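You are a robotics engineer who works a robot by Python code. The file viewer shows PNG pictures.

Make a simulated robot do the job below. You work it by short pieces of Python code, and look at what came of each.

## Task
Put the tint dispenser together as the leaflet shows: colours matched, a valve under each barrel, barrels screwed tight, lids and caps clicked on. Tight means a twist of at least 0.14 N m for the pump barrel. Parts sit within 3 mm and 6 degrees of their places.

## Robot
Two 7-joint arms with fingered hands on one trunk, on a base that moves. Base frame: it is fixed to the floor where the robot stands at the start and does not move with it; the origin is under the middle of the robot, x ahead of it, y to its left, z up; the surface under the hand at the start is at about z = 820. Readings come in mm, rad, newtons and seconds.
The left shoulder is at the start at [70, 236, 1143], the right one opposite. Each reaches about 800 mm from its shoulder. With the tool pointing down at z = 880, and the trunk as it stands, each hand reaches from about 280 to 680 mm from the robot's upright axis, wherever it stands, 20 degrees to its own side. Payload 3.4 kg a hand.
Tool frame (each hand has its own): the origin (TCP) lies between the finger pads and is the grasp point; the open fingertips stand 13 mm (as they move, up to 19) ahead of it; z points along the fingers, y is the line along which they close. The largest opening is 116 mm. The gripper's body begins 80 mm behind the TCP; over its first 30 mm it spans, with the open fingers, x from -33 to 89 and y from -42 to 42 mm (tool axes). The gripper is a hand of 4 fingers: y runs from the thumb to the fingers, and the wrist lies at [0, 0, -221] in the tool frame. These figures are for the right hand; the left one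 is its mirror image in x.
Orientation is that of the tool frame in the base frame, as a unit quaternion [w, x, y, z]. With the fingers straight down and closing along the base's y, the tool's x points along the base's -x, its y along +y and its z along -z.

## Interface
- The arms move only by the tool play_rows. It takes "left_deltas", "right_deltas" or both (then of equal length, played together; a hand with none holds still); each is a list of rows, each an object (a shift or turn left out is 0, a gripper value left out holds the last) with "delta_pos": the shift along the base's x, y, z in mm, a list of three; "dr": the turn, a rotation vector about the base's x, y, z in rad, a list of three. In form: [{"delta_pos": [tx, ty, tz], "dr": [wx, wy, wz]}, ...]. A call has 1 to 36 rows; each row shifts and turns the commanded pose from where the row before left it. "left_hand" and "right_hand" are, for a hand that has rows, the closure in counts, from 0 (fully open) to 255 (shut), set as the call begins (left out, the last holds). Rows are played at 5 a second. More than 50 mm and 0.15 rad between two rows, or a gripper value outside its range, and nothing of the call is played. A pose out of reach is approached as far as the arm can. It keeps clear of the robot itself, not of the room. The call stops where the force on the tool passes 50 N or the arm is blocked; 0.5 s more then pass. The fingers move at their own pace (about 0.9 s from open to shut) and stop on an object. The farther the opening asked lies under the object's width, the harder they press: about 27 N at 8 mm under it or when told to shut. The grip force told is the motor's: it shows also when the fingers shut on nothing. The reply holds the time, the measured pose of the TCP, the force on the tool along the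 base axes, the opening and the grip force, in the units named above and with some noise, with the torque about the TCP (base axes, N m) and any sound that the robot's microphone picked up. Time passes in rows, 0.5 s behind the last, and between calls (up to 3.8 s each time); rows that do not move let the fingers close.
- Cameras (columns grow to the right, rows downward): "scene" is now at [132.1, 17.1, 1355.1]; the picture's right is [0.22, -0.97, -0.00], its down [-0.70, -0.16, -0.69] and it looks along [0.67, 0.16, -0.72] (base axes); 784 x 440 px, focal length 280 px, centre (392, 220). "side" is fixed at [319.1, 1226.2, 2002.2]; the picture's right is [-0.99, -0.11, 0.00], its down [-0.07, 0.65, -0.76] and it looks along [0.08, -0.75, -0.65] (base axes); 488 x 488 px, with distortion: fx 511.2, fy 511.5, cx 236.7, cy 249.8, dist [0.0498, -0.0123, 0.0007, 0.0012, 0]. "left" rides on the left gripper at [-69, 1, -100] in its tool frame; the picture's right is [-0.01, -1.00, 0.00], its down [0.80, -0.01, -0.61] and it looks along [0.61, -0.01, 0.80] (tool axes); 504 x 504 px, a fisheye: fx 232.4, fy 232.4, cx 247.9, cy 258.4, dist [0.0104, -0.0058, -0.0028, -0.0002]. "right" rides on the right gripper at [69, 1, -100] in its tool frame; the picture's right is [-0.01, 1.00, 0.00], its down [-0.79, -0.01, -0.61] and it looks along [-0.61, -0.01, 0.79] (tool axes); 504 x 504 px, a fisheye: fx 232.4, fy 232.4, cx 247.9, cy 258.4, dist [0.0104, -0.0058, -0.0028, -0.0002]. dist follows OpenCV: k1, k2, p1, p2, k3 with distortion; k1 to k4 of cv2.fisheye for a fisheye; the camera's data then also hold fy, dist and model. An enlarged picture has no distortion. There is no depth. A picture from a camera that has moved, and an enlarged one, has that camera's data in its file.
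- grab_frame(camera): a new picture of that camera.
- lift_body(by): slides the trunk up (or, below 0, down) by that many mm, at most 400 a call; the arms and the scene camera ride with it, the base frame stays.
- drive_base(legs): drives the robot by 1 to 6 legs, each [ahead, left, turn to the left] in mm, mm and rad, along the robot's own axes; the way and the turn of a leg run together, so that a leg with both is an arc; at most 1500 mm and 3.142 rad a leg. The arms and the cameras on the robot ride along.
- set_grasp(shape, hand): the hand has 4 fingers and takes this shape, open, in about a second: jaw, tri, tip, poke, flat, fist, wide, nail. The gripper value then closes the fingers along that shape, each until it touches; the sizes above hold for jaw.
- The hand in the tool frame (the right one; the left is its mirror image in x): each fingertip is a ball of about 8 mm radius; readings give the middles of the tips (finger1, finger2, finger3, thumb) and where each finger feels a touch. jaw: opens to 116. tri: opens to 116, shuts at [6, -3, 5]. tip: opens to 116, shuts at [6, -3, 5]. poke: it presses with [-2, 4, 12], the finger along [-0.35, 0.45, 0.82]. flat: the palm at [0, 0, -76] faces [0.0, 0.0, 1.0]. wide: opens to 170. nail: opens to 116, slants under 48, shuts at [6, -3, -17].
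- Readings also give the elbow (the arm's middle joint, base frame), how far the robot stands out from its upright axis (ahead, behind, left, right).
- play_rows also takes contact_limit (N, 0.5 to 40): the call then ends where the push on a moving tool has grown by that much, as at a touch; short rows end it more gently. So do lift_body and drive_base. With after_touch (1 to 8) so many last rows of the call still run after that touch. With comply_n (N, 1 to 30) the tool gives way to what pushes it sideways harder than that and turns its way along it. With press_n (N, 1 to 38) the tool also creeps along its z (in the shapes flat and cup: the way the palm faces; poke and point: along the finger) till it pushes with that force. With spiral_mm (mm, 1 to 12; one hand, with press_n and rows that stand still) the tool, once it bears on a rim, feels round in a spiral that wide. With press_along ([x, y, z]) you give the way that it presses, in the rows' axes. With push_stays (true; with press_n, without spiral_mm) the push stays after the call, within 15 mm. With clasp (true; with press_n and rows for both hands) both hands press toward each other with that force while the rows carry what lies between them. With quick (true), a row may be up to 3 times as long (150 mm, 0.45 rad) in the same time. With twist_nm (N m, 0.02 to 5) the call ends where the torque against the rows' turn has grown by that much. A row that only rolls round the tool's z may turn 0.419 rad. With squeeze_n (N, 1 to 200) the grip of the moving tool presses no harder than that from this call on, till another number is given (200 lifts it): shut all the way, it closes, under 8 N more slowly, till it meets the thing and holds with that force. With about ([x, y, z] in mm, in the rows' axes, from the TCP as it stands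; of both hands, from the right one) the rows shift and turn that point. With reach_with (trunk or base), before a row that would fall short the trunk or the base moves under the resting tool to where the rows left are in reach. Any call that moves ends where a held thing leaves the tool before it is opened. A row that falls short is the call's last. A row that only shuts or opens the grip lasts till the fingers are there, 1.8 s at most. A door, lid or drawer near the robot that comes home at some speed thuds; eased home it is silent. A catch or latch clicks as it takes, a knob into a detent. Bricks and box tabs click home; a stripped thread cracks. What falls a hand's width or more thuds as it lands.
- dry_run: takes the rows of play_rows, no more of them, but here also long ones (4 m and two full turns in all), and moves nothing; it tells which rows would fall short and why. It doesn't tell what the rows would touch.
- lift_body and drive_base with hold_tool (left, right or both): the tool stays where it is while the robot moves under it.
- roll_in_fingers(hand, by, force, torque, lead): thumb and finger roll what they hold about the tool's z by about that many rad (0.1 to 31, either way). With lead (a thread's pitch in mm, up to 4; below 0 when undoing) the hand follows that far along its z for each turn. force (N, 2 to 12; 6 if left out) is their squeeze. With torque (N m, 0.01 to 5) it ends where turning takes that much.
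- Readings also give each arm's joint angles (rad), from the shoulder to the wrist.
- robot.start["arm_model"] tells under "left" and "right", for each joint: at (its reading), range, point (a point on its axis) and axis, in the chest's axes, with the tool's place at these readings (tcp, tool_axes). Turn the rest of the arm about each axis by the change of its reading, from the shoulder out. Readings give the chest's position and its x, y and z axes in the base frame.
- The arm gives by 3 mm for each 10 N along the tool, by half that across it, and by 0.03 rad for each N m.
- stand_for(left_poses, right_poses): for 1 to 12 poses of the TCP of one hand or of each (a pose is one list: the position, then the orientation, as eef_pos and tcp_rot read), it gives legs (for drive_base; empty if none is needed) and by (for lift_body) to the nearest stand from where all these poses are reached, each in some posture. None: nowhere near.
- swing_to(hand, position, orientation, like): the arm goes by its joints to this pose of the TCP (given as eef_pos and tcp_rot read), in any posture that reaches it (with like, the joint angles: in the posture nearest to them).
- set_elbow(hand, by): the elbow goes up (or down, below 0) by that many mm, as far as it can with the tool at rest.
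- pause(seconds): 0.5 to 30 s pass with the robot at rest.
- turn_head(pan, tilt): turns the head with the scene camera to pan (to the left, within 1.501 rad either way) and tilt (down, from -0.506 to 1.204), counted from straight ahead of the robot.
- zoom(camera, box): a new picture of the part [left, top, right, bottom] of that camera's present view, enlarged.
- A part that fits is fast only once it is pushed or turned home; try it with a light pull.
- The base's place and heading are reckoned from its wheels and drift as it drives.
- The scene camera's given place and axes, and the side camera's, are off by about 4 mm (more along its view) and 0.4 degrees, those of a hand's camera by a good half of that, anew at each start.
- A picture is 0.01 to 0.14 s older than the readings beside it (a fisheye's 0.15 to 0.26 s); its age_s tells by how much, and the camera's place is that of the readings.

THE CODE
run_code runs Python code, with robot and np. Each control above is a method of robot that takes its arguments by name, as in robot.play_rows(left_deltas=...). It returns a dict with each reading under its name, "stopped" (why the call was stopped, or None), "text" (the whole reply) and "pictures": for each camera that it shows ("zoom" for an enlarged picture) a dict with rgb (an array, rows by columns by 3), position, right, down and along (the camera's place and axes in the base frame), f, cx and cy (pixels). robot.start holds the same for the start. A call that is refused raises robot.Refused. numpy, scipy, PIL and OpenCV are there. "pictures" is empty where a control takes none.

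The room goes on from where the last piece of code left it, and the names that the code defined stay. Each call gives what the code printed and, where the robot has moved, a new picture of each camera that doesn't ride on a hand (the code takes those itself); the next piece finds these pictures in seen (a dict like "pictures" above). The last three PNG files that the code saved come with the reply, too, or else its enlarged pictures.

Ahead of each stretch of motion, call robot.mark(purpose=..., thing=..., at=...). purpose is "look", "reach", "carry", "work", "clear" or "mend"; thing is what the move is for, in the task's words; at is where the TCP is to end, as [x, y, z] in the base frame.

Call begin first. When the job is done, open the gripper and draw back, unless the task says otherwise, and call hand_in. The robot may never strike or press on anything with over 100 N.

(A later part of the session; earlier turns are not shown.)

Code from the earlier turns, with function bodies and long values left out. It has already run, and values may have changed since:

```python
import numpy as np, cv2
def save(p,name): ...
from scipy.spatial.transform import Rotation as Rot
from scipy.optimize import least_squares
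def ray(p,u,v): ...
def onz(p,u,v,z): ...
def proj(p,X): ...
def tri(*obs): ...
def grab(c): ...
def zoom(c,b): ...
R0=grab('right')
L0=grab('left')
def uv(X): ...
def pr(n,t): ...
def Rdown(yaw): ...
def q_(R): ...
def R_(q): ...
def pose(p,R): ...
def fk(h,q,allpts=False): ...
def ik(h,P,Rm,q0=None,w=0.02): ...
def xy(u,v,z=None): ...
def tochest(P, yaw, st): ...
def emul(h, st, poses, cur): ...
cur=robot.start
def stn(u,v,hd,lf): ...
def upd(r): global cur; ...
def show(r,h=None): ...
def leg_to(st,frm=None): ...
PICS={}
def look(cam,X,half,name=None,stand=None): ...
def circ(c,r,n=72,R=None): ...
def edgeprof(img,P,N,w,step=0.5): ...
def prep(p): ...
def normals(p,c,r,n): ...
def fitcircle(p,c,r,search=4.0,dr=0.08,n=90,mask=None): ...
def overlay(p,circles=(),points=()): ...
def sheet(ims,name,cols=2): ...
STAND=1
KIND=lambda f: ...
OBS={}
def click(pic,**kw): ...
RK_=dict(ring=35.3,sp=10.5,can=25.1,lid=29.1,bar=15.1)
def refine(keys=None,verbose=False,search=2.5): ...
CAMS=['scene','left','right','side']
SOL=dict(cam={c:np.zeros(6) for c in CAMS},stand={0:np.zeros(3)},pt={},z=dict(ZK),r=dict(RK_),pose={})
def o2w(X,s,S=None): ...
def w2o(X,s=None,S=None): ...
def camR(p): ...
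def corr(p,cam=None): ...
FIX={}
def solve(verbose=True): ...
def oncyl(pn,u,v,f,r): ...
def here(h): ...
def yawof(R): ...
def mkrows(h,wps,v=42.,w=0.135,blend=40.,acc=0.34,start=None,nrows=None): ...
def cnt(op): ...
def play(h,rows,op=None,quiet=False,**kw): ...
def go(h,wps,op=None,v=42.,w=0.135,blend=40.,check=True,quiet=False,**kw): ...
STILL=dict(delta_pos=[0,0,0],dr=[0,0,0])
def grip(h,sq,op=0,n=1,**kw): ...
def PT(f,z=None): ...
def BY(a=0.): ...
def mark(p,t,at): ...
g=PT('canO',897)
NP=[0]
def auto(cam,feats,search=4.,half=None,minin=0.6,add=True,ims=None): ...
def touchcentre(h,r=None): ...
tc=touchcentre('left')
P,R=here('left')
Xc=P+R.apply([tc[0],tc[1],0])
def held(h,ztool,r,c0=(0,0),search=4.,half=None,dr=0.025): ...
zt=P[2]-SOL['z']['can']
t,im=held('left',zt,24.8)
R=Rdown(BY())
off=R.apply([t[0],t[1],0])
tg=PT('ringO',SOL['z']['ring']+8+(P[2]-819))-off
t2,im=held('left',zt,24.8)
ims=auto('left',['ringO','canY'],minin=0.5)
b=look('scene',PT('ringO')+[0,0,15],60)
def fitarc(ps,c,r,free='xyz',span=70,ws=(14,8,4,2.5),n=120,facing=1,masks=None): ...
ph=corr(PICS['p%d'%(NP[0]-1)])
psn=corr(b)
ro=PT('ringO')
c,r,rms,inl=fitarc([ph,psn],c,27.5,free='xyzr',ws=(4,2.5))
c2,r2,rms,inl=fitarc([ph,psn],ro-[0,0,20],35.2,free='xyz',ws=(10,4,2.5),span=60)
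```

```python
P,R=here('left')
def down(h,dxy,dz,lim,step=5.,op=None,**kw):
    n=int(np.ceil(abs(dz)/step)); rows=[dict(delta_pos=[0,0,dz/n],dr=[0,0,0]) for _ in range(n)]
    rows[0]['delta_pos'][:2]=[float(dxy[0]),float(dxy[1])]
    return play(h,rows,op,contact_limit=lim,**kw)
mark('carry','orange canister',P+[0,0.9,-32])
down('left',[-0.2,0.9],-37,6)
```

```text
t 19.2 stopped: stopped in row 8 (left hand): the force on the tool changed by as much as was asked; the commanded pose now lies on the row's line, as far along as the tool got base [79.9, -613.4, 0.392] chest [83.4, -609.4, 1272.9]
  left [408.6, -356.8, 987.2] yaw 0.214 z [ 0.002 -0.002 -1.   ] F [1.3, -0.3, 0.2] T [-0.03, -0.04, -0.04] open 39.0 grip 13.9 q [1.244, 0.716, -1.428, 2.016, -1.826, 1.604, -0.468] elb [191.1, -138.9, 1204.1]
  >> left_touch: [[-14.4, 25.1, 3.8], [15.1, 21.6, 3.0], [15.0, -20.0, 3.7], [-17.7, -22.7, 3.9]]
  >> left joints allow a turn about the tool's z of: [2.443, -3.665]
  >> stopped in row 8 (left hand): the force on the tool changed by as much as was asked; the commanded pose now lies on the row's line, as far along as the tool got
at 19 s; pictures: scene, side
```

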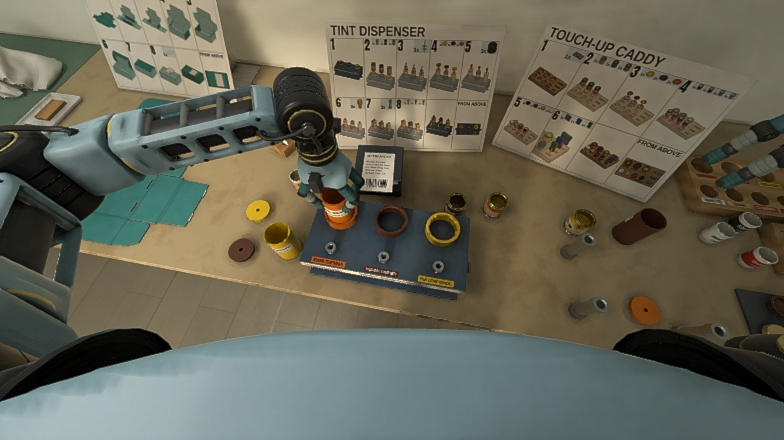

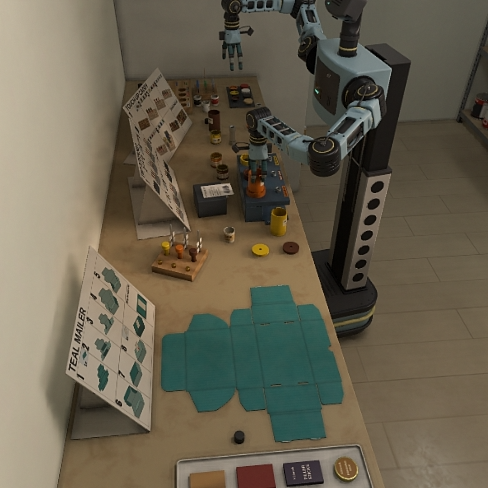

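```python
_look=look
def look(cam,X,half,name=None,stand=None):
    return _look(cam,X,half,name,0 if cam=='side' else stand)
def release(h,thing,op,wps,**kw):
    mark('clear',thing,wps[-1][0])
    rows=[STILL]+mkrows(h,wps,**kw); return play(h,rows,op,quiet=True)
P,R=here('left'); R=Rdown(BY())
release('left','orange canister',70,[(P+[0,0,45],R)])
g=PT('canY',897); P,_=here('left')
mark('reach','yellow canister',g)
go('left',[(np.r_[g[:2],P[2]+3],R,45),(g,R)],op=70)
ims=auto('left',['canY'])
zt=here('left')[0][2]-SOL['z']['can']
grip('left',14); tc=touchcentre('left'); print(tc)
t,im=held('left',zt,24.8); sheet(ims+[im],'a.png')
```

```text
t 23.6 stopped: None base [79.9, -613.4, 0.392] chest [82.7, -609.1, 1273.1]
  left [317.5, -244.8, 898.9] yaw 0.206 z [-0.004 -0.    -1.   ] F [-0.1, -0.1, 0.0] T [0.01, 0.02, -0.02] open 69.9 grip 0.1 q [0.991, 1.187, -1.466, 2.145, -1.991, 1.335, -0.757] elb [62.3, -97.8, 1203.8]
  >> left joints allow a turn about the tool's z of: [2.269, -3.84]
left canY shift [2.7 1.5] r 24.12 rms 0.27 inl 1.00
t 25.5 stopped: None base [79.9, -613.4, 0.392] chest [81.1, -610.9, 1274.8]
  left [317.5, -244.7, 898.9] yaw 0.206 z [-0.006 -0.001 -1.   ] F [-0.4, -0.6, 0.5] T [0.03, 0.07, 0.02] open 39.1 grip 14.1 q [0.991, 1.187, -1.466, 2.145, -1.993, 1.333, -0.757] elb [61.0, -99.5, 1203.1]
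  >> left_mean force: [-0.05, 0.04, -0.01]
  >> left_touch: [[-14.6, 22.8, 4.0], [15.5, 23.2, 3.8], [15.2, -22.3, 3.6], [-15.6, -21.4, 3.8]]
  >> right_mean force: [0.02, -0.07, -0.02]
  >> left joints allow a turn about the tool's z of: [2.269, -3.84]
[ 0.59719982  0.44897908 27.1140296 ]
held [  0.24   4.15 -11.28] r 24.78 rms 0.32 inl 1.00
at 25 s; pictures: scene, side, a.png
```

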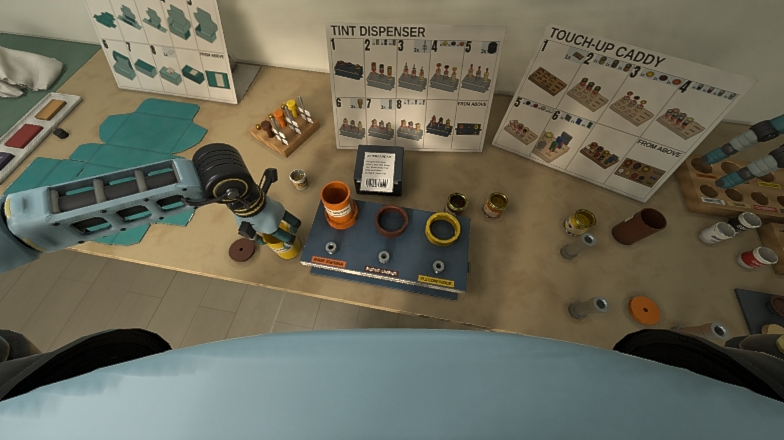

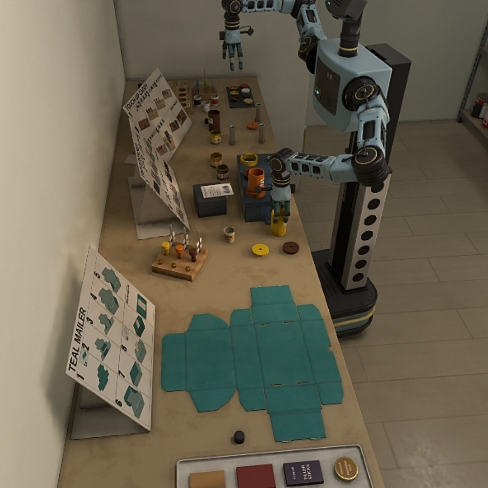

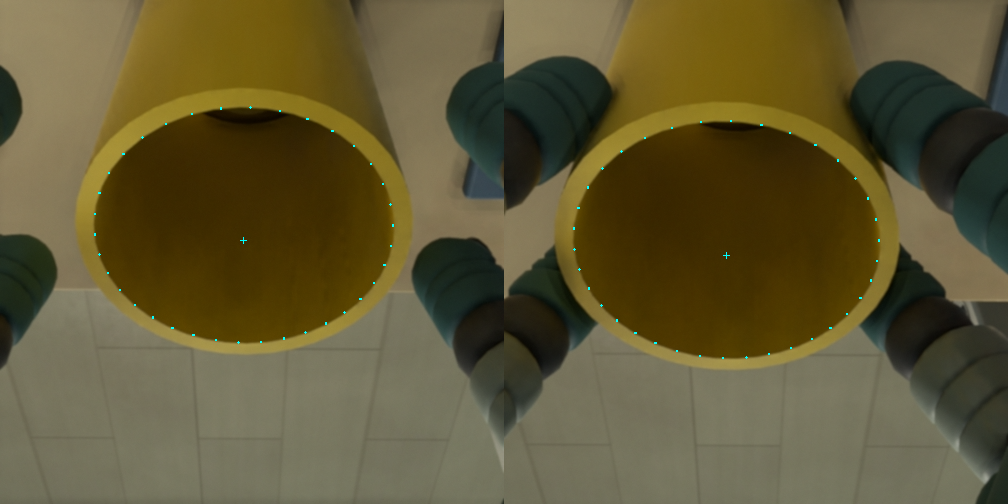

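```python
r=robot.grab_frame(camera='left'); print([k for k in r.keys()]); print(r['text'][:600])
t,im=held('left',zt,24.8); print(cur['left_fingertips'])
P,R=here('left'); p=look('left',P+[0,0,-5],55); q=corr(p)
tips=[P+R.apply(x) for x in cur['left_fingertips']]
overlay(q,[(P+R.apply(t),24.8)],tips).save('a.png')
b=look('scene',P+[0,0,-20],70); qb=corr(b); overlay(qb,[(P+R.apply(t),24.8),(PT('canY',820),28)],tips).save('b.png')
del OBS[[k for k in OBS if k[1]=='canY'][-1]]
```

```text
['stopped', 'text', 'taken', 'pictures']
taken
held [  0.23   4.15 -11.28] r 24.77 rms 0.31 inl 1.00
[[-18.5, 27.1, 4.4], [18.7, 29.0, 4.4], [19.3, -26.8, 3.7], [-18.5, -25.6, 4.8]]
at 25 s; pictures: a.png, b.png
```

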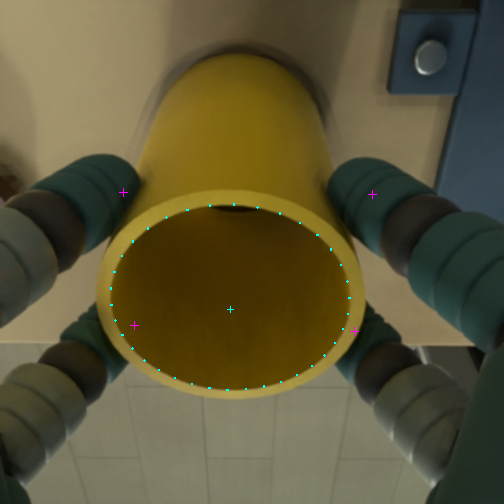

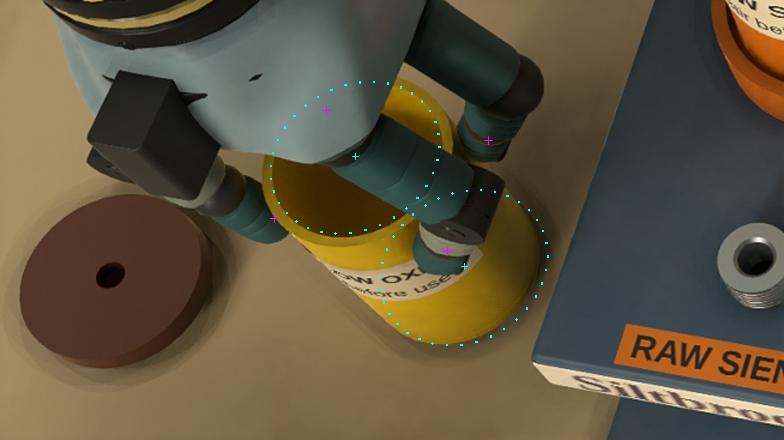

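```python
for pn,p in list(PICS.items())+[('now',p)]:
    if 'tcp' in p and p['cam']=='left':
        P_,R0_=p['tcp']; print(pn,R0_.inv().apply(p['position']-P_).round(2),np.degrees((R0_.inv()*Rot.from_matrix(camR(p))).as_rotvec()).round(2),p['age_s'])
for pn,p in list(PICS.items())+[('now',b)]:
    if p['cam']=='scene' and p['stand']==1: print(pn,p['position'],p['along'],p['right'])
for i in range(3):
    p=grab('left'); print(p['position'],p['along'])
print(cur['left_eef_pos'],cur['left_tcp_rot'])
```

```text
l1_cans [-69.13   0.59 -99.44] [-29.24  29.39 -87.11] 0.219
l1_lids [-69.13   0.59 -99.44] [-29.24  29.39 -87.11] 0.219
l1_dO [-69.13   0.59 -99.44] [-29.24  29.39 -87.11] 0.219
l1_rack [-69.13   0.59 -99.44] [-29.24  29.39 -87.11] 0.219
p1 [-71.32   1.05 -99.41] [-28.91  29.38 -87.03] 0.213
p2 [-71.32   1.05 -99.41] [-28.91  29.38 -87.03] 0.213
p3 [-71.32   1.05 -99.41] [-28.91  29.38 -87.03] 0.213
p4 [-70.24   0.18 -98.56] [-28.93  29.54 -87.04] 0.198
p5 [-70.24   0.18 -98.56] [-28.93  29.54 -87.04] 0.198
p6 [-71.43   2.48 -99.78] [-29.39  29.54 -87.02] 0.217
now [ -71.01    2.44 -100.02] [-29.19  29.39 -87.06] 0.2
s1_dO [ 188.2 -566.9 1463.6] [ 0.4188  0.1736 -0.8913] [ 3.816e-01 -9.243e-01 -8.000e-04]
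s1_dB [ 188.2 -566.9 1463.6] [ 0.4188  0.1736 -0.8913] [ 3.816e-01 -9.243e-01 -8.000e-04]
s1_dY [ 188.2 -566.9 1463.6] [ 0.4188  0.1736 -0.8913] [ 3.816e-01 -9.243e-01 -8.000e-04]
s1_left [ 188.2 -566.9 1463.6] [ 0.4188  0.1736 -0.8913] [ 3.816e-01 -9.243e-01 -8.000e-04]
s1_rack [ 188.2 -566.9 1463.6] [ 0.4188  0.1736 -0.8913] [ 3.816e-01 -9.243e-01 -8.000e-04]
s1_canB [ 188.2 -566.9 1463.6] [ 0.4188  0.1736 -0.8913] [ 3.816e-01 -9.243e-01 -8.000e-04]
s1_bars [ 188.2 -566.9 1463.6] [ 0.4188  0.1736 -0.8913] [ 3.816e-01 -9.243e-01 -8.000e-04]
s1_d [ 188.2 -566.9 1463.6] [ 0.4188  0.1736 -0.8913] [ 3.816e-01 -9.243e-01 -8.000e-04]
s1_canB2 [ 188.2 -566.9 1463.6] [ 0.4188  0.1736 -0.8913] [ 3.816e-01 -9.243e-01 -8.000e-04]
now [ 187.3 -566.7 1464. ] [ 0.4193  0.1736 -0.8911] [ 3.817e-01 -9.243e-01 -5.000e-04]
[ 387.1 -227.7  998.5] [-0.5977 -0.1298 -0.7912]
[ 387.1 -227.7  998.5] [-0.5977 -0.1298 -0.7912]
[ 387.1 -227.7  998.5] [-0.5977 -0.1298 -0.7912]
[317.5, -244.7, 898.9] [-0.003, -0.103, 0.995, 0.0]
at 25 s; pictures: none, as the robot has not moved
```

```python
ims=auto('left',['lidB','lidY','spO'],add=False); ims2=auto('scene',['lidB','lidY','spO','spB','ringB'],add=False)
sheet(ims,'a.png',3)
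ph=corr(look('left',PT('canY',850),70)); 
c,r,rms,inl=fitarc([ph],PT('canY',820),27.6,free='xy',ws=(10,4,2.5)); print('bottom hand',c-PT('canY',820),rms,inl)
c,r,rms,inl=fitarc([qb],PT('canY',820),27.6,free='xy',ws=(10,4,2.5),span=60); print('bottom scene',c-PT('canY',820),rms,inl)
P,R=here('left'); X=P+R.apply(t); print('top hand',X-PT('canY'))
c,r,rms,inl=fitarc([qb],X,24.8,free='xy',ws=(6,4,2.5),span=180,masks=[lambda P:(P[:,0]<375)&(P[:,1]>175)|((P[:,1]<118)&(P[:,0]>400))]); print('top scene',c-PT('canY'),rms,inl)
```

```text
left lidB shift [0.3 1. ] r 29.14 rms 0.47 inl 0.51
left lidY shift [0.6 1.2] r 29.03 rms 0.32 inl 0.97
left spO shift [0.5 1.8] r 10.43 rms 0.25 inl 0.96
scene lidB shift [-0.2  0. ] r 29.03 rms 0.29 inl 0.93
scene lidY shift [2.2 0.8] r 28.52 rms 0.76 inl 0.17
scene spO shift [-0.1 -0.2] r 10.56 rms 0.37 inl 0.93
scene spB shift [-0.  -0.1] r 10.55 rms 0.35 inl 0.92
scene ringB shift [-0.1 -0.2] r 35.06 rms 0.32 inl 0.91
bottom hand [-0.64859629  3.44635842  0.        ] 0.5436688256333781 0.9148936170212766
bottom scene [-0.83295929  2.83661626  0.        ] 0.44397932925561223 0.9230769230769231
top hand [-7.06880707e-01  3.32194914e+00 -2.02908147e-04]
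top scene [-1.32811477e+00  2.41553759e+00 -2.02908147e-04] 0.5677275630564064 0.8695652173913043
at 25 s; pictures: a.png
```

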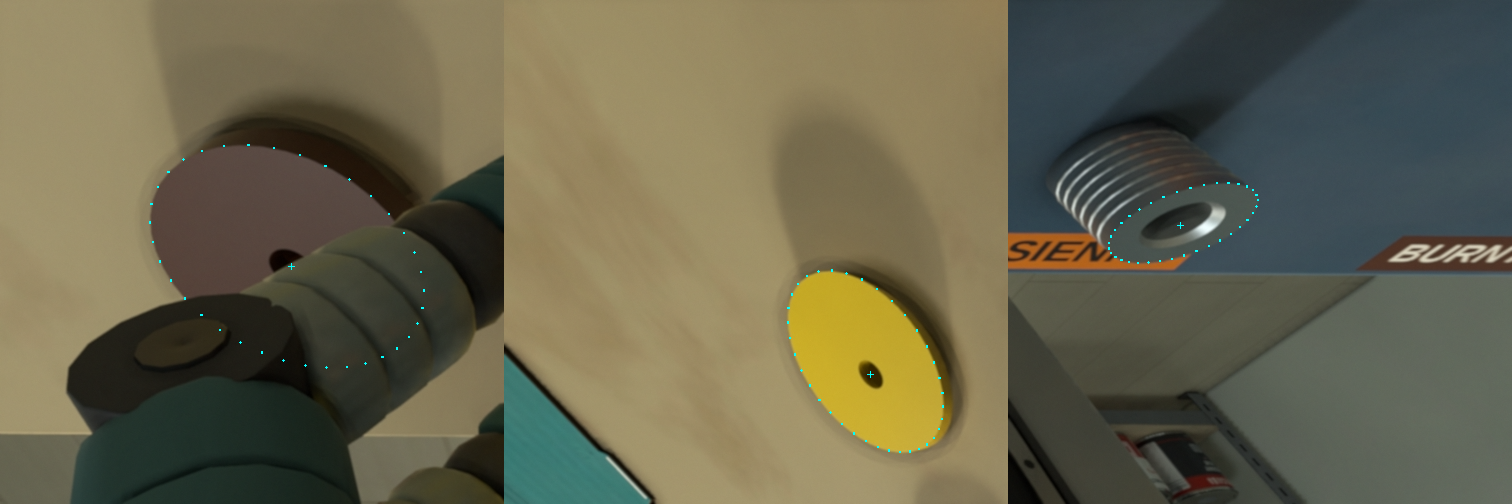

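```python
M0=dict(left=np.array([-69.2,0.8,-99.8]),right=np.array([69.2,0.9,-100.2]))
RM={}
RM['left']=Rot.concatenate([p['tcp'][1].inv()*Rot.from_matrix(camR(p)) for n,p in PICS.items() if n in('l1_cans','p1','p4','p6')]+[R_(robot.start['left_tcp_rot']).inv()*Rot.from_matrix(camR(L0))]).mean()
RM['right']=Rot.concatenate([PICS['r1_can']['tcp'][1].inv()*Rot.from_matrix(camR(PICS['r1_can'])),R_(robot.start['right_tcp_rot']).inv()*Rot.from_matrix(camR(R0))]).mean()
print({h:RM[h].as_matrix().T.round(3) for h in RM})
print(R_(robot.start['left_tcp_rot']).inv().apply(L0['position']-np.array(robot.start['left_eef_pos'])),PICS['r1_can']['tcp'][1].inv().apply(PICS['r1_can']['position']-PICS['r1_can']['tcp'][0]))
def tool(h,p=None):
    p=grab(h) if p is None else p
    R=Rot.from_matrix(camR(p))*RM[h].inv(); return np.array(p['position'])-R.apply(M0[h]),R
def settle(s=0.5): upd(robot.pause(seconds=s))
def held(h,ztool,r,c0=(0,0),search=4.,half=None,dr=0.025,quiet=False):
    P,R=tool(h); X=P+R.apply([c0[0],c0[1],ztool]); p=look(h,X,half or max(1.6*r,r+12)); q=corr(p)
    c,rr,rms,inl=fitcircle(q,X,r,search=search,dr=dr); t=R.inv().apply(c-P)
    if not quiet: print('held',t.round(2),'r %.2f rms %.2f inl %.2f'%(rr,rms,inl))
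    return t,overlay(q,[(c,rr)])
FIX.clear()
P,R=tool('left'); print('true-reading',P-here('left')[0])
SOL['pt']['canY2']=SOL['pt']['canY']+[-0.8,2.8,0]
ims=auto('left',['canY2','lidY','spO'])+auto('scene',['lidB','spO','spB','ringB'])
Xc=P+R.apply([tc[0],tc[1],4]); Xc[2]=np.nan; FIX['canY2']=[(1,Xc,0.5)]
FIX['lidB']=[]
e=solve()
zt=P[2]-SOL['z']['can']; t,im=held('left',zt,24.8); print(tc)
```

```text
{'left': array([[-0.01 , -1.   , -0.   ],
       [ 0.794, -0.008, -0.607],
       [ 0.607, -0.006,  0.795]]), 'right': array([[-0.009,  1.   , -0.   ],
       [-0.795, -0.007, -0.607],
       [-0.607, -0.005,  0.795]])}
[-70.8022582    2.         -98.94180226] [ 69.5010878    0.94298031 -99.25265529]
true-reading [1.44665262 2.15156486 0.18186677]
left canY2 shift [0.1 0.5] r 24.78 rms 0.29 inl 1.00
left lidY shift [0.5 1.2] r 29.03 rms 0.32 inl 0.97
left spO shift [0.5 1.8] r 10.43 rms 0.25 inl 0.96
scene lidB shift [-0.2  0. ] r 29.02 rms 0.29 inl 0.96
scene spO shift [-0.1 -0.2] r 10.56 rms 0.37 inl 0.93
scene spB shift [-0.  -0.1] r 10.55 rms 0.35 inl 0.92
scene ringB shift [-0.1 -0.2] r 35.06 rms 0.33 inl 0.91
scene [1.19 1.91 3.85] [-0.372 -0.051 -0.034] sd [0.64 0.92 0.9  0.45 0.43 0.41] med res 0.25
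left [ 2.83 -2.3  -1.1 ] [-0.19  -0.037 -0.212] sd [0.51 0.84 1.   0.42 0.42 0.71] med res 0.37
right [-1.1   2.   -0.69] [-0.005  0.172  0.269] sd [0.73 0.88 0.94 0.77 0.5  0.41] med res 0.13
side [-1.49  1.96 -0.35] [-0.195  0.301  0.03 ] sd [2.53 2.   2.69 0.54 0.7  0.82] med res 0.38
stands {1: [-3.78, 3.74, -0.63]}
z {'ring': 929.0, 'sp': 924.4, 'can': 909.6, 'lid': 835.2, 'bar': 904.1, 'v': 856.9, 'pl': 890.6, 'st': 938.4, 'cap': 840.0} r {'ring': 35.15, 'sp': 10.59, 'can': 24.86, 'lid': 29.04, 'bar': 14.94}
outliers [('p4', 'ringO', 1.4)]
held [  1.2    0.79 -10.54] r 24.78 rms 0.31 inl 1.00
[ 0.59719982  0.44897908 27.1140296 ]
at 25 s; pictures: 185_zoom.png, 187_zoom.png, 190_zoom.png
```

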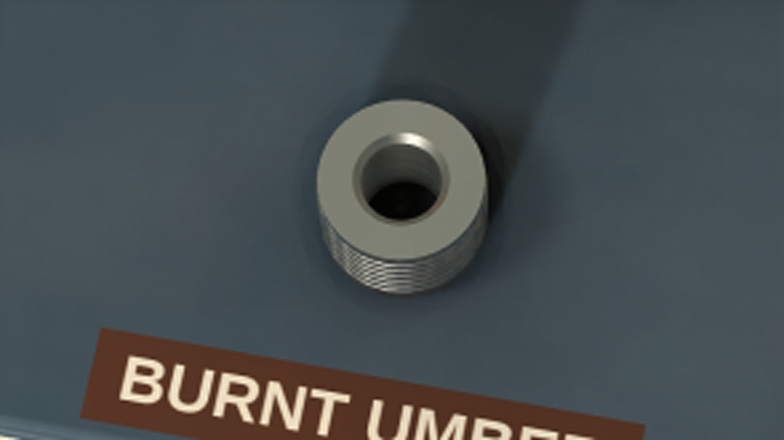

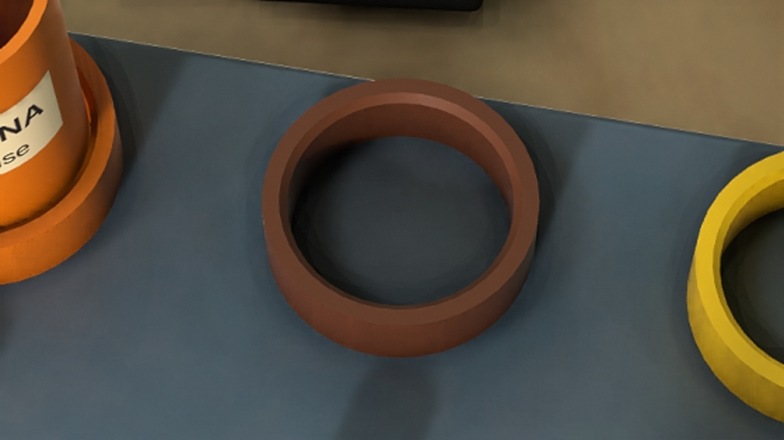

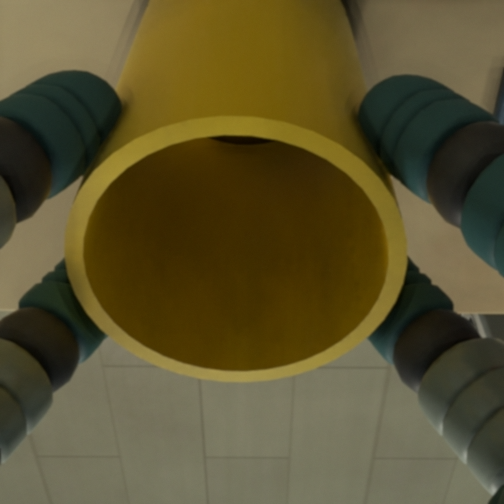

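```python
import copy
OBS.pop(('p4','ringO'),None)
for n in ('z1_lr',): PICS[n]['tcp']=(np.array(robot.start['left_eef_pos']),R_(robot.start['left_tcp_rot']))
for n in ('z1_rb','z1_rr','z1_rl2'): PICS[n]['tcp']=(np.array(robot.start['right_eef_pos']),R_(robot.start['right_tcp_rot']))
for n in ('r1_bars','r1_dY'): PICS[n]['tcp']=PICS['r1_can']['tcp']
for n,p in PICS.items():
    if p['cam'] in('left','right') and 'given' not in p: p['given']={k:p[k].copy() for k in('position','right','down','along')}
def sethyp(a,b):
    for n,p in PICS.items():
        if 'given' in p:
            h=p['cam']; P,R=p['tcp']; G=p['given']; Rg=Rot.from_matrix(camR(G)); Rr=R*RM[h]
            Rn=Rot.from_rotvec((Rr*Rg.inv()).as_rotvec()*b)*Rg; M=Rn.as_matrix()
            p['position']=G['position']*(1-a)+a*(P+R.apply(M0[h])); p['right'],p['down'],p['along']=M[:,0],M[:,1],M[:,2]
FIXs=dict(FIX); FIX.clear()
for a,b in [(0,0),(0.5,0.5),(1,1),(1,0)]:
    sethyp(a,b); e=solve(False); cams=np.array([PICS[pn]['cam'] for pn,f in OBS])
    print(a,b,{c:round(float(np.sqrt(np.mean(e[cams==c]**2))),3) for c in CAMS},SOL['cam']['left'][:3].round(2),{k:round(float(v),1) for k,v in SOL['z'].items()})
    print('   ',[(pn,f,round(float(x),2)) for (pn,f),x in zip(OBS,e) if PICS[pn]['cam']=='left'])
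sethyp(0,0)
```

```text
outliers []
0 0 {'scene': 0.442, 'left': 0.611, 'right': 1.136, 'side': 0.712} [ 3.05 -1.96 -1.19] {'ring': 929.7, 'sp': 924.9, 'can': 910.0, 'lid': 835.6, 'bar': 904.6, 'v': 857.7, 'pl': 891.3, 'st': 939.0, 'cap': 840.0}
    [('z1_lr', 'v1', 1.06), ('z1_lr', 'v2', 0.33), ('z1_lr', 'v3', 0.8), ('z1_lr', 'plB', 1.21), ('z1_lr', 'plO', 1.55), ('z1_lr', 'st1', 0.22), ('l1_cans', 'canO', 0.28), ('l1_cans', 'canY', 0.06), ('l1_lids', 'lidY', 0.46), ('l1_lids', 'lidB', 0.14), ('l1_dO', 'ringO', 0.19), ('l1_dO', 'spO', 0.23), ('p1', 'canO', 0.17), ('p2', 'canY', 0.3), ('p3', 'ringO', 0.22), ('p15', 'canY2', 0.02), ('p16', 'lidY', 0.41), ('p17', 'spO', 0.43)]
outliers []
0.5 0.5 {'scene': 0.45, 'left': 0.58, 'right': 1.154, 'side': 0.689} [ 0.98 -2.57 -2.15] {'ring': 930.4, 'sp': 925.7, 'can': 910.7, 'lid': 836.0, 'bar': 905.4, 'v': 858.2, 'pl': 891.8, 'st': 939.5, 'cap': 840.0}
    [('z1_lr', 'v1', 1.02), ('z1_lr', 'v2', 0.23), ('z1_lr', 'v3', 0.77), ('z1_lr', 'plB', 1.12), ('z1_lr', 'plO', 1.49), ('z1_lr', 'st1', 0.23), ('l1_cans', 'canO', 0.04), ('l1_cans', 'canY', 0.12), ('l1_lids', 'lidY', 0.44), ('l1_lids', 'lidB', 0.12), ('l1_dO', 'ringO', 0.19), ('l1_dO', 'spO', 0.24), ('p1', 'canO', 0.2), ('p2', 'canY', 0.11), ('p3', 'ringO', 0.24), ('p15', 'canY2', 0.03), ('p16', 'lidY', 0.21), ('p17', 'spO', 0.6)]
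outliers [('p17', 'spO', 1.1)]
1 1 {'scene': 0.475, 'left': 0.63, 'right': 1.185, 'side': 0.695} [-1.05 -3.22 -3.14] {'ring': 931.2, 'sp': 926.6, 'can': 911.5, 'lid': 836.3, 'bar': 906.2, 'v': 858.7, 'pl': 892.4, 'st': 940.1, 'cap': 840.0}
    [('z1_lr', 'v1', 1.01), ('z1_lr', 'v2', 0.15), ('z1_lr', 'v3', 0.74), ('z1_lr', 'plB', 1.04), ('z1_lr', 'plO', 1.42), ('z1_lr', 'st1', 0.27), ('l1_cans', 'canO', 0.17), ('l1_cans', 'canY', 0.25), ('l1_lids', 'lidY', 0.5), ('l1_lids', 'lidB', 0.29), ('l1_dO', 'ringO', 0.28), ('l1_dO', 'spO', 0.27), ('p1', 'canO', 0.33), ('p2', 'canY', 0.51), ('p3', 'ringO', 0.26), ('p15', 'canY2', 0.05), ('p16', 'lidY', 0.37), ('p17', 'spO', 1.11)]
outliers []
1 0 {'scene': 0.475, 'left': 0.653, 'right': 1.162, 'side': 0.699} [-0.11 -3.08 -2.48] {'ring': 930.7, 'sp': 925.9, 'can': 911.0, 'lid': 836.2, 'bar': 905.6, 'v': 858.5, 'pl': 892.2, 'st': 939.9, 'cap': 840.0}
    [('z1_lr', 'v1', 0.85), ('z1_lr', 'v2', 0.26), ('z1_lr', 'v3', 0.75), ('z1_lr', 'plB', 1.34), ('z1_lr', 'plO', 1.64), ('z1_lr', 'st1', 0.58), ('l1_cans', 'canO', 0.13), ('l1_cans', 'canY', 0.11), ('l1_lids', 'lidY', 0.52), ('l1_lids', 'lidB', 0.27), ('l1_dO', 'ringO', 0.39), ('l1_dO', 'spO', 0.17), ('p1', 'canO', 0.22), ('p2', 'canY', 0.11), ('p3', 'ringO', 0.38), ('p15', 'canY2', 0.05), ('p16', 'lidY', 0.36), ('p17', 'spO', 0.78)]
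at 25 s; pictures: none, as the robot has not moved
```

```python
FIX.update(FIXs); e=solve(False)
def W(u,v,z): return w2o(xy(u,v,z))
def err(h): return tool(h)[0]-here(h)[0]
P,Rt=tool('left'); Pr,_=here('left'); R=Rdown(BY())
t,im=held('left',P[2]-SOL['z']['can'],24.8); off=R.apply([t[0],t[1],0])
hang=Pr[2]-820
tg=PT('ringY',930+7+hang)-off-np.r_[(P-Pr)[:2]*0.5,0]
mark('carry','yellow canister',tg-[0,0,27])
go('left',[(np.r_[Pr[:2],tg[2]+20],R,20),(W(238,-420,tg[2]+20),R,50),(W(250,-520,tg[2]+20),R,50),(tg+[0,0,20],R,18),(tg,R)],v=40,quiet=True); settle(); show(cur,'left')
def ringalign(h,f):
    ro=PT(f); ph=corr(look(h,ro+[0,0,5],55)); ps=corr(look('scene',ro+[0,0,10],55))
    c,r,rms,inl=fitarc([ph,ps],ro+[0,0,9],27.6,free='xyz',ws=(20,10,4,2.5))
    c2,r2,rms2,inl2=fitarc([ph,ps],ro,35.15,free='xy',ws=(6,4,2.5),span=85)
    print('bottom',c.round(1),inl,'ring',c2.round(1),inl2,'model',ro.round(1),'offset',(c-c2).round(1),'err',err(h).round(1))
    sheet([overlay(ph,[(c,r),(c2,r2)]),overlay(ps,[(c,r),(c2,r2)])],'a.png'); return c,c2
c,c2=ringalign('left','ringY')
ims=auto('left',['ringB','spY','spB']); sheet(ims,'b.png',3)
```

```text
outliers []
held [  0.94   0.53 -10.98] r 24.74 rms 0.29 inl 1.00
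t 29.8 stopped: None base [79.9, -613.4, 0.392] chest [80.5, -612.2, 1274.5]
  left [458.4, -572.4, 1015.7] yaw 0.204 z [-0.002  0.004 -1.   ] F [0.3, 0.5, -0.1] T [0.03, 0.0, -0.01] open 38.5 grip 13.8 q [1.344, -0.044, -1.477, 1.553, -1.801, 1.67, -0.18] elb [319.8, -301.1, 1215.2]
  >> left_mean force: [-0.31, 0.31, -0.29]
  >> left_touch: [[-14.8, 23.1, 4.7], [16.1, 23.6, 4.7], [14.7, -23.6, 3.5], [-15.5, -22.6, 3.6]]
  >> right_mean force: [0.22, -0.27, 0.17]
bottom [ 459.5 -571.1  937.6] 0.6567164179104478 ring [ 458.5 -571.4  929.7] 0.782608695652174 model [ 458.5 -571.2  929.7] offset [1.  0.2 7.9] err [ 1.1  1.2 -0.2]
left ringB shift [0.5 0.9] r 34.87 rms 0.37 inl 0.92
left spY shift [ 2.7 -3.3] r 10.41 rms 0.92 inl 0.10
left spB shift [-2.1  4. ] r 10.71 rms 0.82 inl 0.21
at 30 s; pictures: scene, side, a.png, b.png
```

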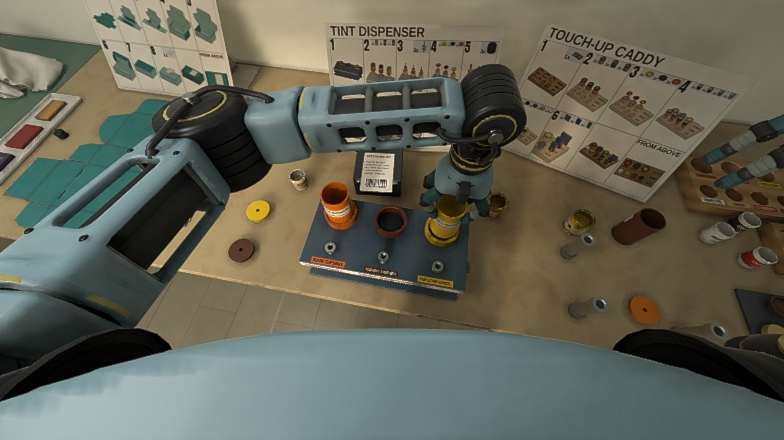

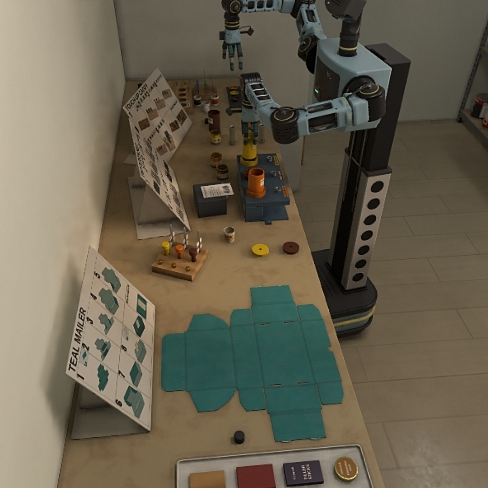

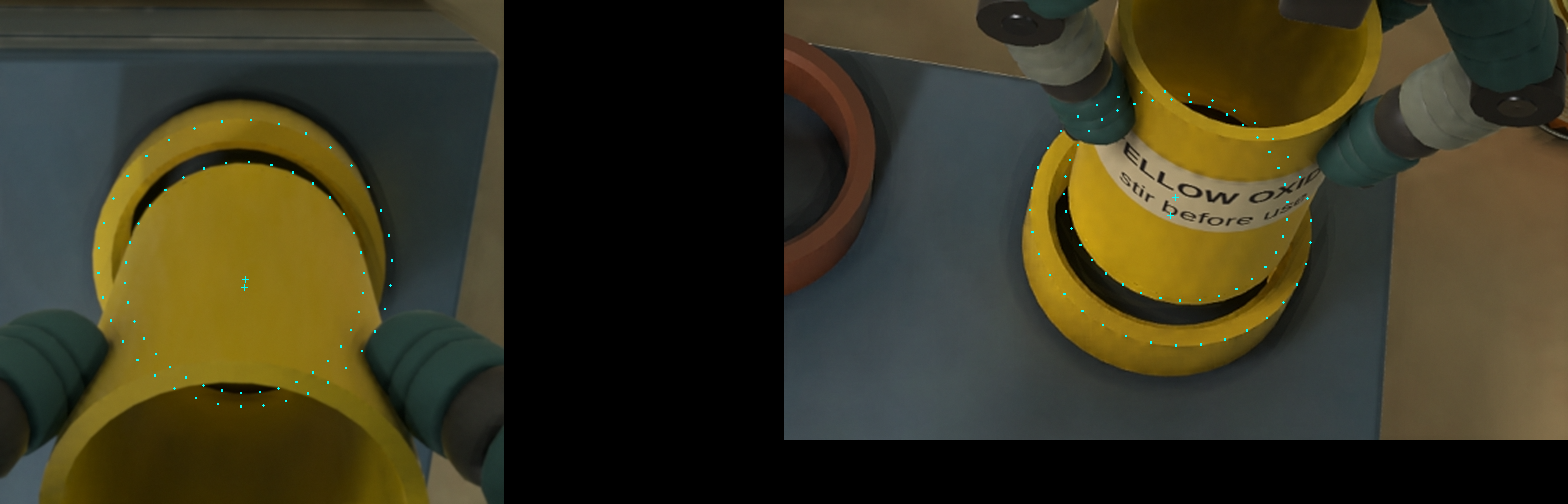

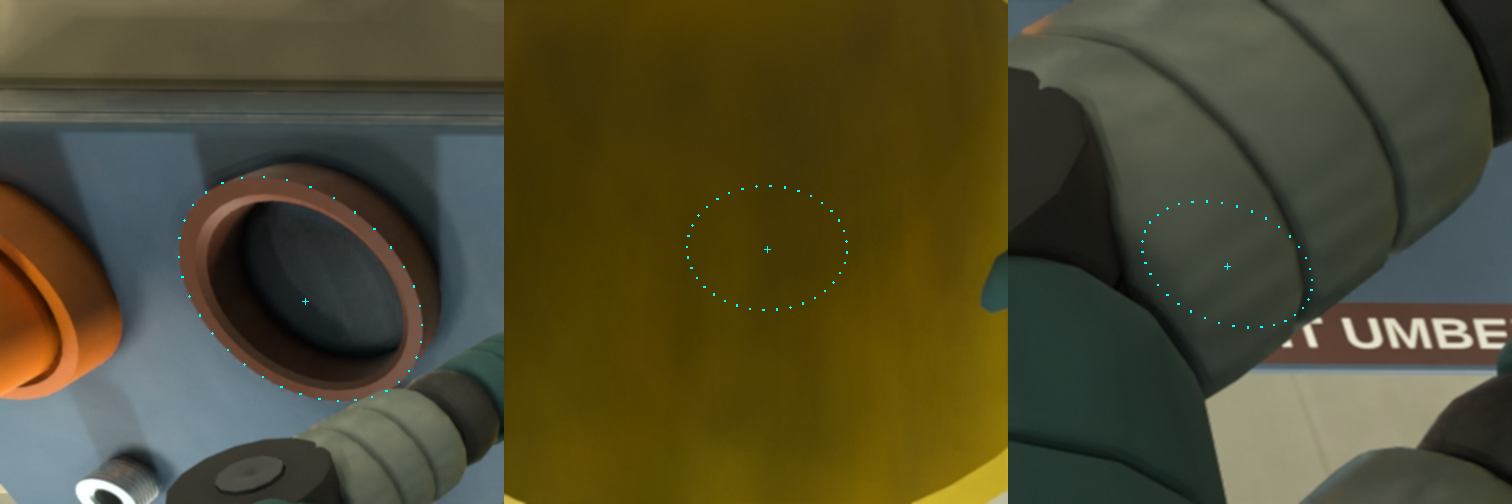

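```python
P,R=here('left'); mark('carry','yellow canister',P+[-0.7,0.6,-28])
down('left',[-0.7,0.6],-33,6); settle(); print(cur['left_eef_pos'],cur['left_wrist_force'],err('left'))
```

```text
t 31.9 stopped: stopped in row 7 (left hand): the force on the tool changed by as much as was asked; the commanded pose now lies on the row's line, as far along as the tool got base [79.9, -613.4, 0.392] chest [80.6, -612.2, 1274.4]
  left [458.8, -571.5, 990.4] yaw 0.204 z [-0.004  0.004 -1.   ] F [0.4, -0.2, 1.1] T [0.02, 0.0, -0.01] open 38.4 grip 13.1 q [1.307, -0.04, -1.524, 1.536, -1.836, 1.62, -0.192] elb [311.5, -304.6, 1204.3]
  >> left_touch: [[-15.7, 21.9, 4.3], [16.5, 23.8, 3.4], [15.0, -23.1, 3.7], [-16.0, -23.2, 4.2]]
  >> left joints allow a turn about the tool's z of: [2.793, -3.316]
  >> stopped in row 7 (left hand): the force on the tool changed by as much as was asked; the commanded pose now lies on the row's line, as far along as the tool got
[458.7, -571.5, 990.5] [0.4, 1.0, 0.4] [ 0.05855837 -0.68650818 -1.96991811]
at 32 s; pictures: scene, side
```

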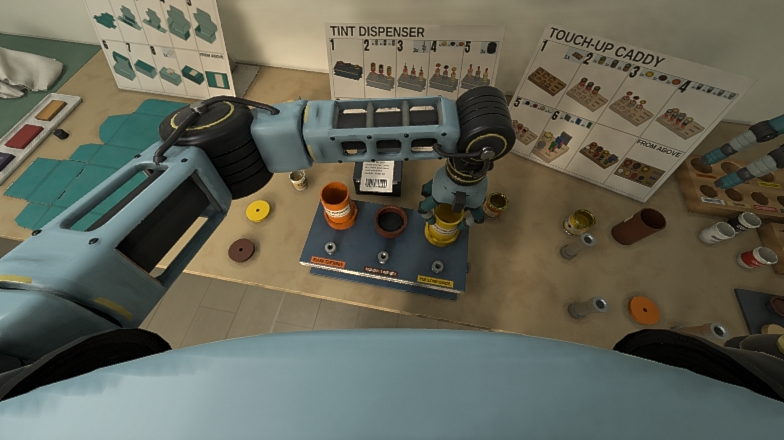

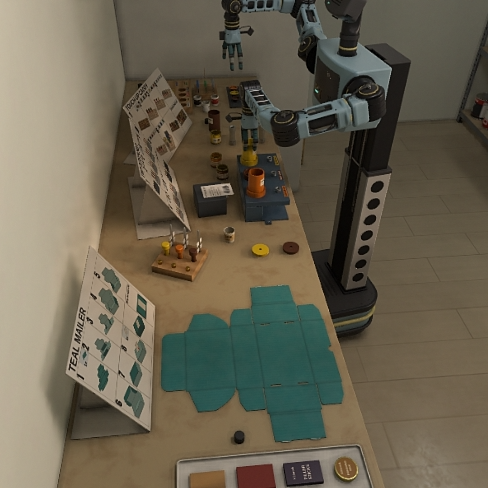

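```python
ims=auto('left',['ringB']); ims+=auto('scene',['ringB','spY'],add=False)
ph=corr(look('left',PT('ringY'),55)); print(fitarc([ph],PT('ringY'),35.15,free='xy',ws=(8,4,2.5),span=85)[0]-PT('ringY'))
print(cur['left_eef_pos'],err('left'))
for i in range(2):
    settle(); print(cur['left_eef_pos'],err('left'),cur['chest position'])
```

```text
left ringB shift [-0.7 -1. ] r 34.90 rms 0.37 inl 0.76
scene ringB shift [ 0.1 -0.1] r 35.02 rms 0.28 inl 0.96
scene spY shift [ 0.  -0.1] r 10.54 rms 0.40 inl 0.90
[-1.30537527 -0.42768476  0.        ]
[458.7, -571.5, 990.5] [ 0.05855837 -0.68650818 -1.96991811]
[458.7, -571.5, 990.5] [ 0.07265856 -0.70517348 -1.87678095] [80.4, -612.3, 1274.5]
[458.7, -571.5, 990.5] [ 0.07222408 -0.69920086 -1.87736026] [80.4, -612.2, 1274.5]
at 33 s; pictures: scene, side, 217_zoom.png, 219_zoom.png, 221_zoom.png
```

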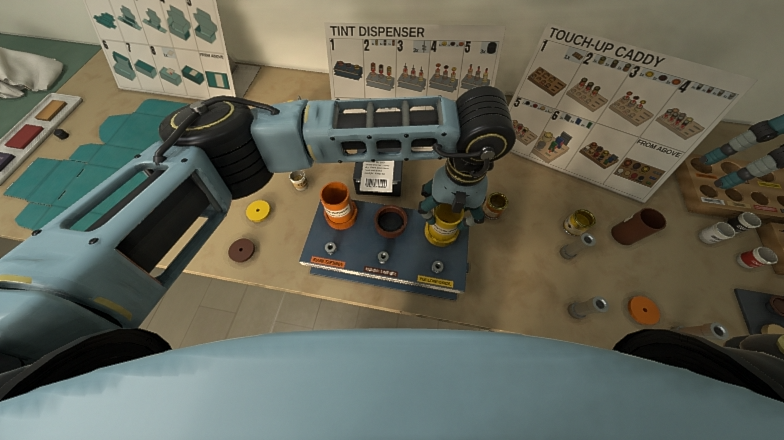

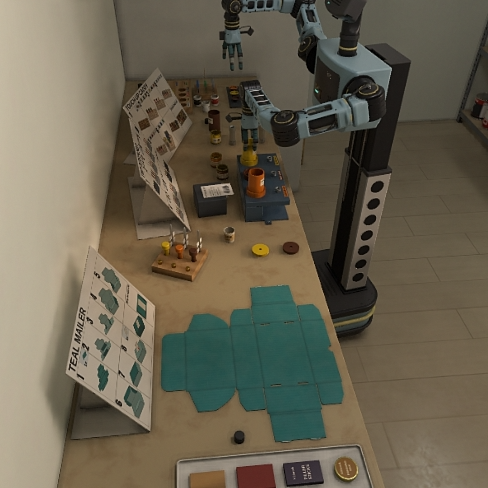

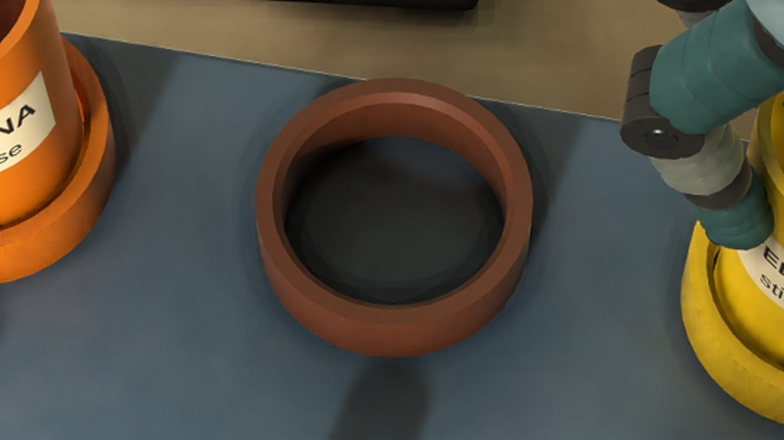

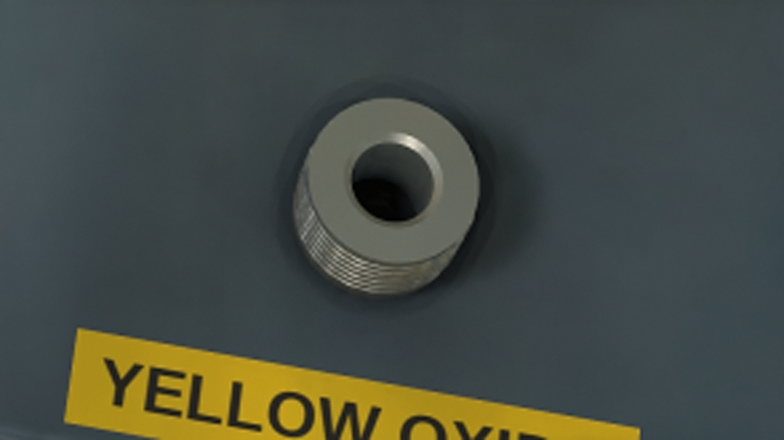

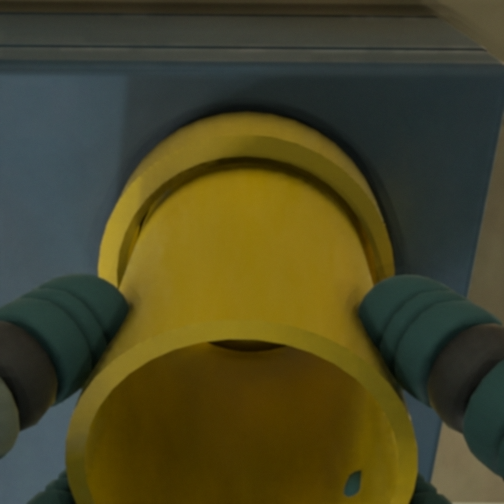

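```python
for n,p in PICS.items():
    if p['cam'] in('left','right') and 'given' not in p: p['given']={k:p[k].copy() for k in('position','right','down','along')}
FIXs=dict(FIX); FIX.clear()
for a,b in [(0,0),(0.5,0.5),(1,1),(1,0),(0,1),(0.5,0)]:
    sethyp(a,b); e=solve(False); cams=np.array([PICS[pn]['cam'] if pn!='z1_lr' else 'x' for pn,f in OBS])
    print(a,b,{c:round(float(np.sqrt(np.mean(e[cams==c]**2))),3) for c in CAMS},SOL['cam']['left'][:3].round(2),round(SOL['z']['ring'],1))
    print('   ',[(pn,f,round(float(x),2)) for (pn,f),x in zip(OBS,e) if PICS[pn]['cam']=='left' and pn!='z1_lr'])
seen_=set()
for pn,p in PICS.items():
    if 'given' in p:
        P_,R0_=p['tcp']; G=p['given']; key=tuple(G['position'])
        if key in seen_: continue
        seen_.add(key); h=p['cam']
        print(pn,h,(G['position']-P_-R0_.apply(M0[h])).round(2),np.degrees((Rot.from_matrix(camR(G))*(R0_*RM[h]).inv()).as_rotvec()).round(2))
```

```text
outliers [('p22', 'ringB', 1.0), ('p25', 'ringB', 1.2)]
0 0 {'scene': 0.444, 'left': 0.48, 'right': 1.127, 'side': 0.707} [ 3.3  -2.14 -1.27] 929.7
    [('l1_cans', 'canO', 0.28), ('l1_cans', 'canY', 0.07), ('l1_lids', 'lidY', 0.46), ('l1_lids', 'lidB', 0.12), ('l1_dO', 'ringO', 0.19), ('l1_dO', 'spO', 0.26), ('p1', 'canO', 0.16), ('p2', 'canY', 0.28), ('p3', 'ringO', 0.22), ('p15', 'canY2', 0.02), ('p16', 'lidY', 0.39), ('p17', 'spO', 0.39), ('p22', 'ringB', 0.98), ('p25', 'ringB', 1.18)]
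outliers []
0.5 0.5 {'scene': 0.465, 'left': 0.331, 'right': 1.147, 'side': 0.674} [ 1.58 -2.64 -2.35] 930.8
    [('l1_cans', 'canO', 0.03), ('l1_cans', 'canY', 0.1), ('l1_lids', 'lidY', 0.4), ('l1_lids', 'lidB', 0.11), ('l1_dO', 'ringO', 0.17), ('l1_dO', 'spO', 0.23), ('p1', 'canO', 0.16), ('p2', 'canY', 0.1), ('p3', 'ringO', 0.19), ('p15', 'canY2', 0.04), ('p16', 'lidY', 0.26), ('p17', 'spO', 0.63), ('p22', 'ringB', 0.5), ('p25', 'ringB', 0.7)]
outliers [('p17', 'spO', 1.2), ('p25', 'ringB', 0.9)]
1 1 {'scene': 0.515, 'left': 0.491, 'right': 1.181, 'side': 0.675} [-0.01 -3.18 -3.49] 932.0
    [('l1_cans', 'canO', 0.19), ('l1_cans', 'canY', 0.22), ('l1_lids', 'lidY', 0.45), ('l1_lids', 'lidB', 0.28), ('l1_dO', 'ringO', 0.27), ('l1_dO', 'spO', 0.2), ('p1', 'canO', 0.25), ('p2', 'canY', 0.46), ('p3', 'ringO', 0.32), ('p15', 'canY2', 0.05), ('p16', 'lidY', 0.58), ('p17', 'spO', 1.16), ('p22', 'ringB', 0.24), ('p25', 'ringB', 0.89)]
outliers [('p17', 'spO', 0.8)]
1 0 {'scene': 0.481, 'left': 0.417, 'right': 1.155, 'side': 0.682} [ 0.54 -3.23 -2.7 ] 931.1
    [('l1_cans', 'canO', 0.14), ('l1_cans', 'canY', 0.09), ('l1_lids', 'lidY', 0.53), ('l1_lids', 'lidB', 0.27), ('l1_dO', 'ringO', 0.4), ('l1_dO', 'spO', 0.17), ('p1', 'canO', 0.18), ('p2', 'canY', 0.1), ('p3', 'ringO', 0.28), ('p15', 'canY2', 0.05), ('p16', 'lidY', 0.5), ('p17', 'spO', 0.82), ('p22', 'ringB', 0.46), ('p25', 'ringB', 0.78)]
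outliers [('p22', 'ringB', 1.4), ('p25', 'ringB', 1.1)]
0 1 {'scene': 0.476, 'left': 0.545, 'right': 1.142, 'side': 0.703} [ 2.62 -2.25 -1.93] 930.2
    [('l1_cans', 'canO', 0.12), ('l1_cans', 'canY', 0.13), ('l1_lids', 'lidY', 0.54), ('l1_lids', 'lidB', 0.16), ('l1_dO', 'ringO', 0.08), ('l1_dO', 'spO', 0.32), ('p1', 'canO', 0.16), ('p2', 'canY', 0.13), ('p3', 'ringO', 0.11), ('p15', 'canY2', 0.02), ('p16', 'lidY', 0.47), ('p17', 'spO', 0.5), ('p22', 'ringB', 1.4), ('p25', 'ringB', 1.11)]
outliers []
0.5 0 {'scene': 0.457, 'left': 0.301, 'right': 1.141, 'side': 0.682} [ 1.86 -2.67 -1.99] 930.4
    [('l1_cans', 'canO', 0.14), ('l1_cans', 'canY', 0.02), ('l1_lids', 'lidY', 0.41), ('l1_lids', 'lidB', 0.1), ('l1_dO', 'ringO', 0.24), ('l1_dO', 'spO', 0.22), ('p1', 'canO', 0.14), ('p2', 'canY', 0.08), ('p3', 'ringO', 0.26), ('p15', 'canY2', 0.03), ('p16', 'lidY', 0.21), ('p17', 'spO', 0.49), ('p22', 'ringB', 0.44), ('p25', 'ringB', 0.62)]
l1_cans left [ 0.02 -0.22 -0.36] [0.11 0.05 0.02]
r1_can right [-0.3  -0.07 -0.95] [-0.07 -0.07  0.02]
z1_rb right [-0.3   0.    0.56] [ 0.09  0.03 -0.02]
z1_lr left [ 1.6   1.2  -0.86] [0.05 0.1  0.01]
p1 left [ 2.02  0.68 -0.39] [-0.06 -0.22 -0.03]
p4 left [ 1.15 -0.39 -1.24] [-0.15 -0.14  0.03]
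p6 left [ 1.83  2.1  -0.02] [ 0.06  0.21 -0.03]
p7 left [1.44 1.98 0.21] [ 0.08 -0.01 -0.02]
p22 left [ 0.96  1.45 -0.09] [-0.08 -0.08  0.08]
p25 left [-0.14 -0.57 -1.85] [-0.04 -0.11  0.04]
at 33 s; pictures: none, as the robot has not moved
```

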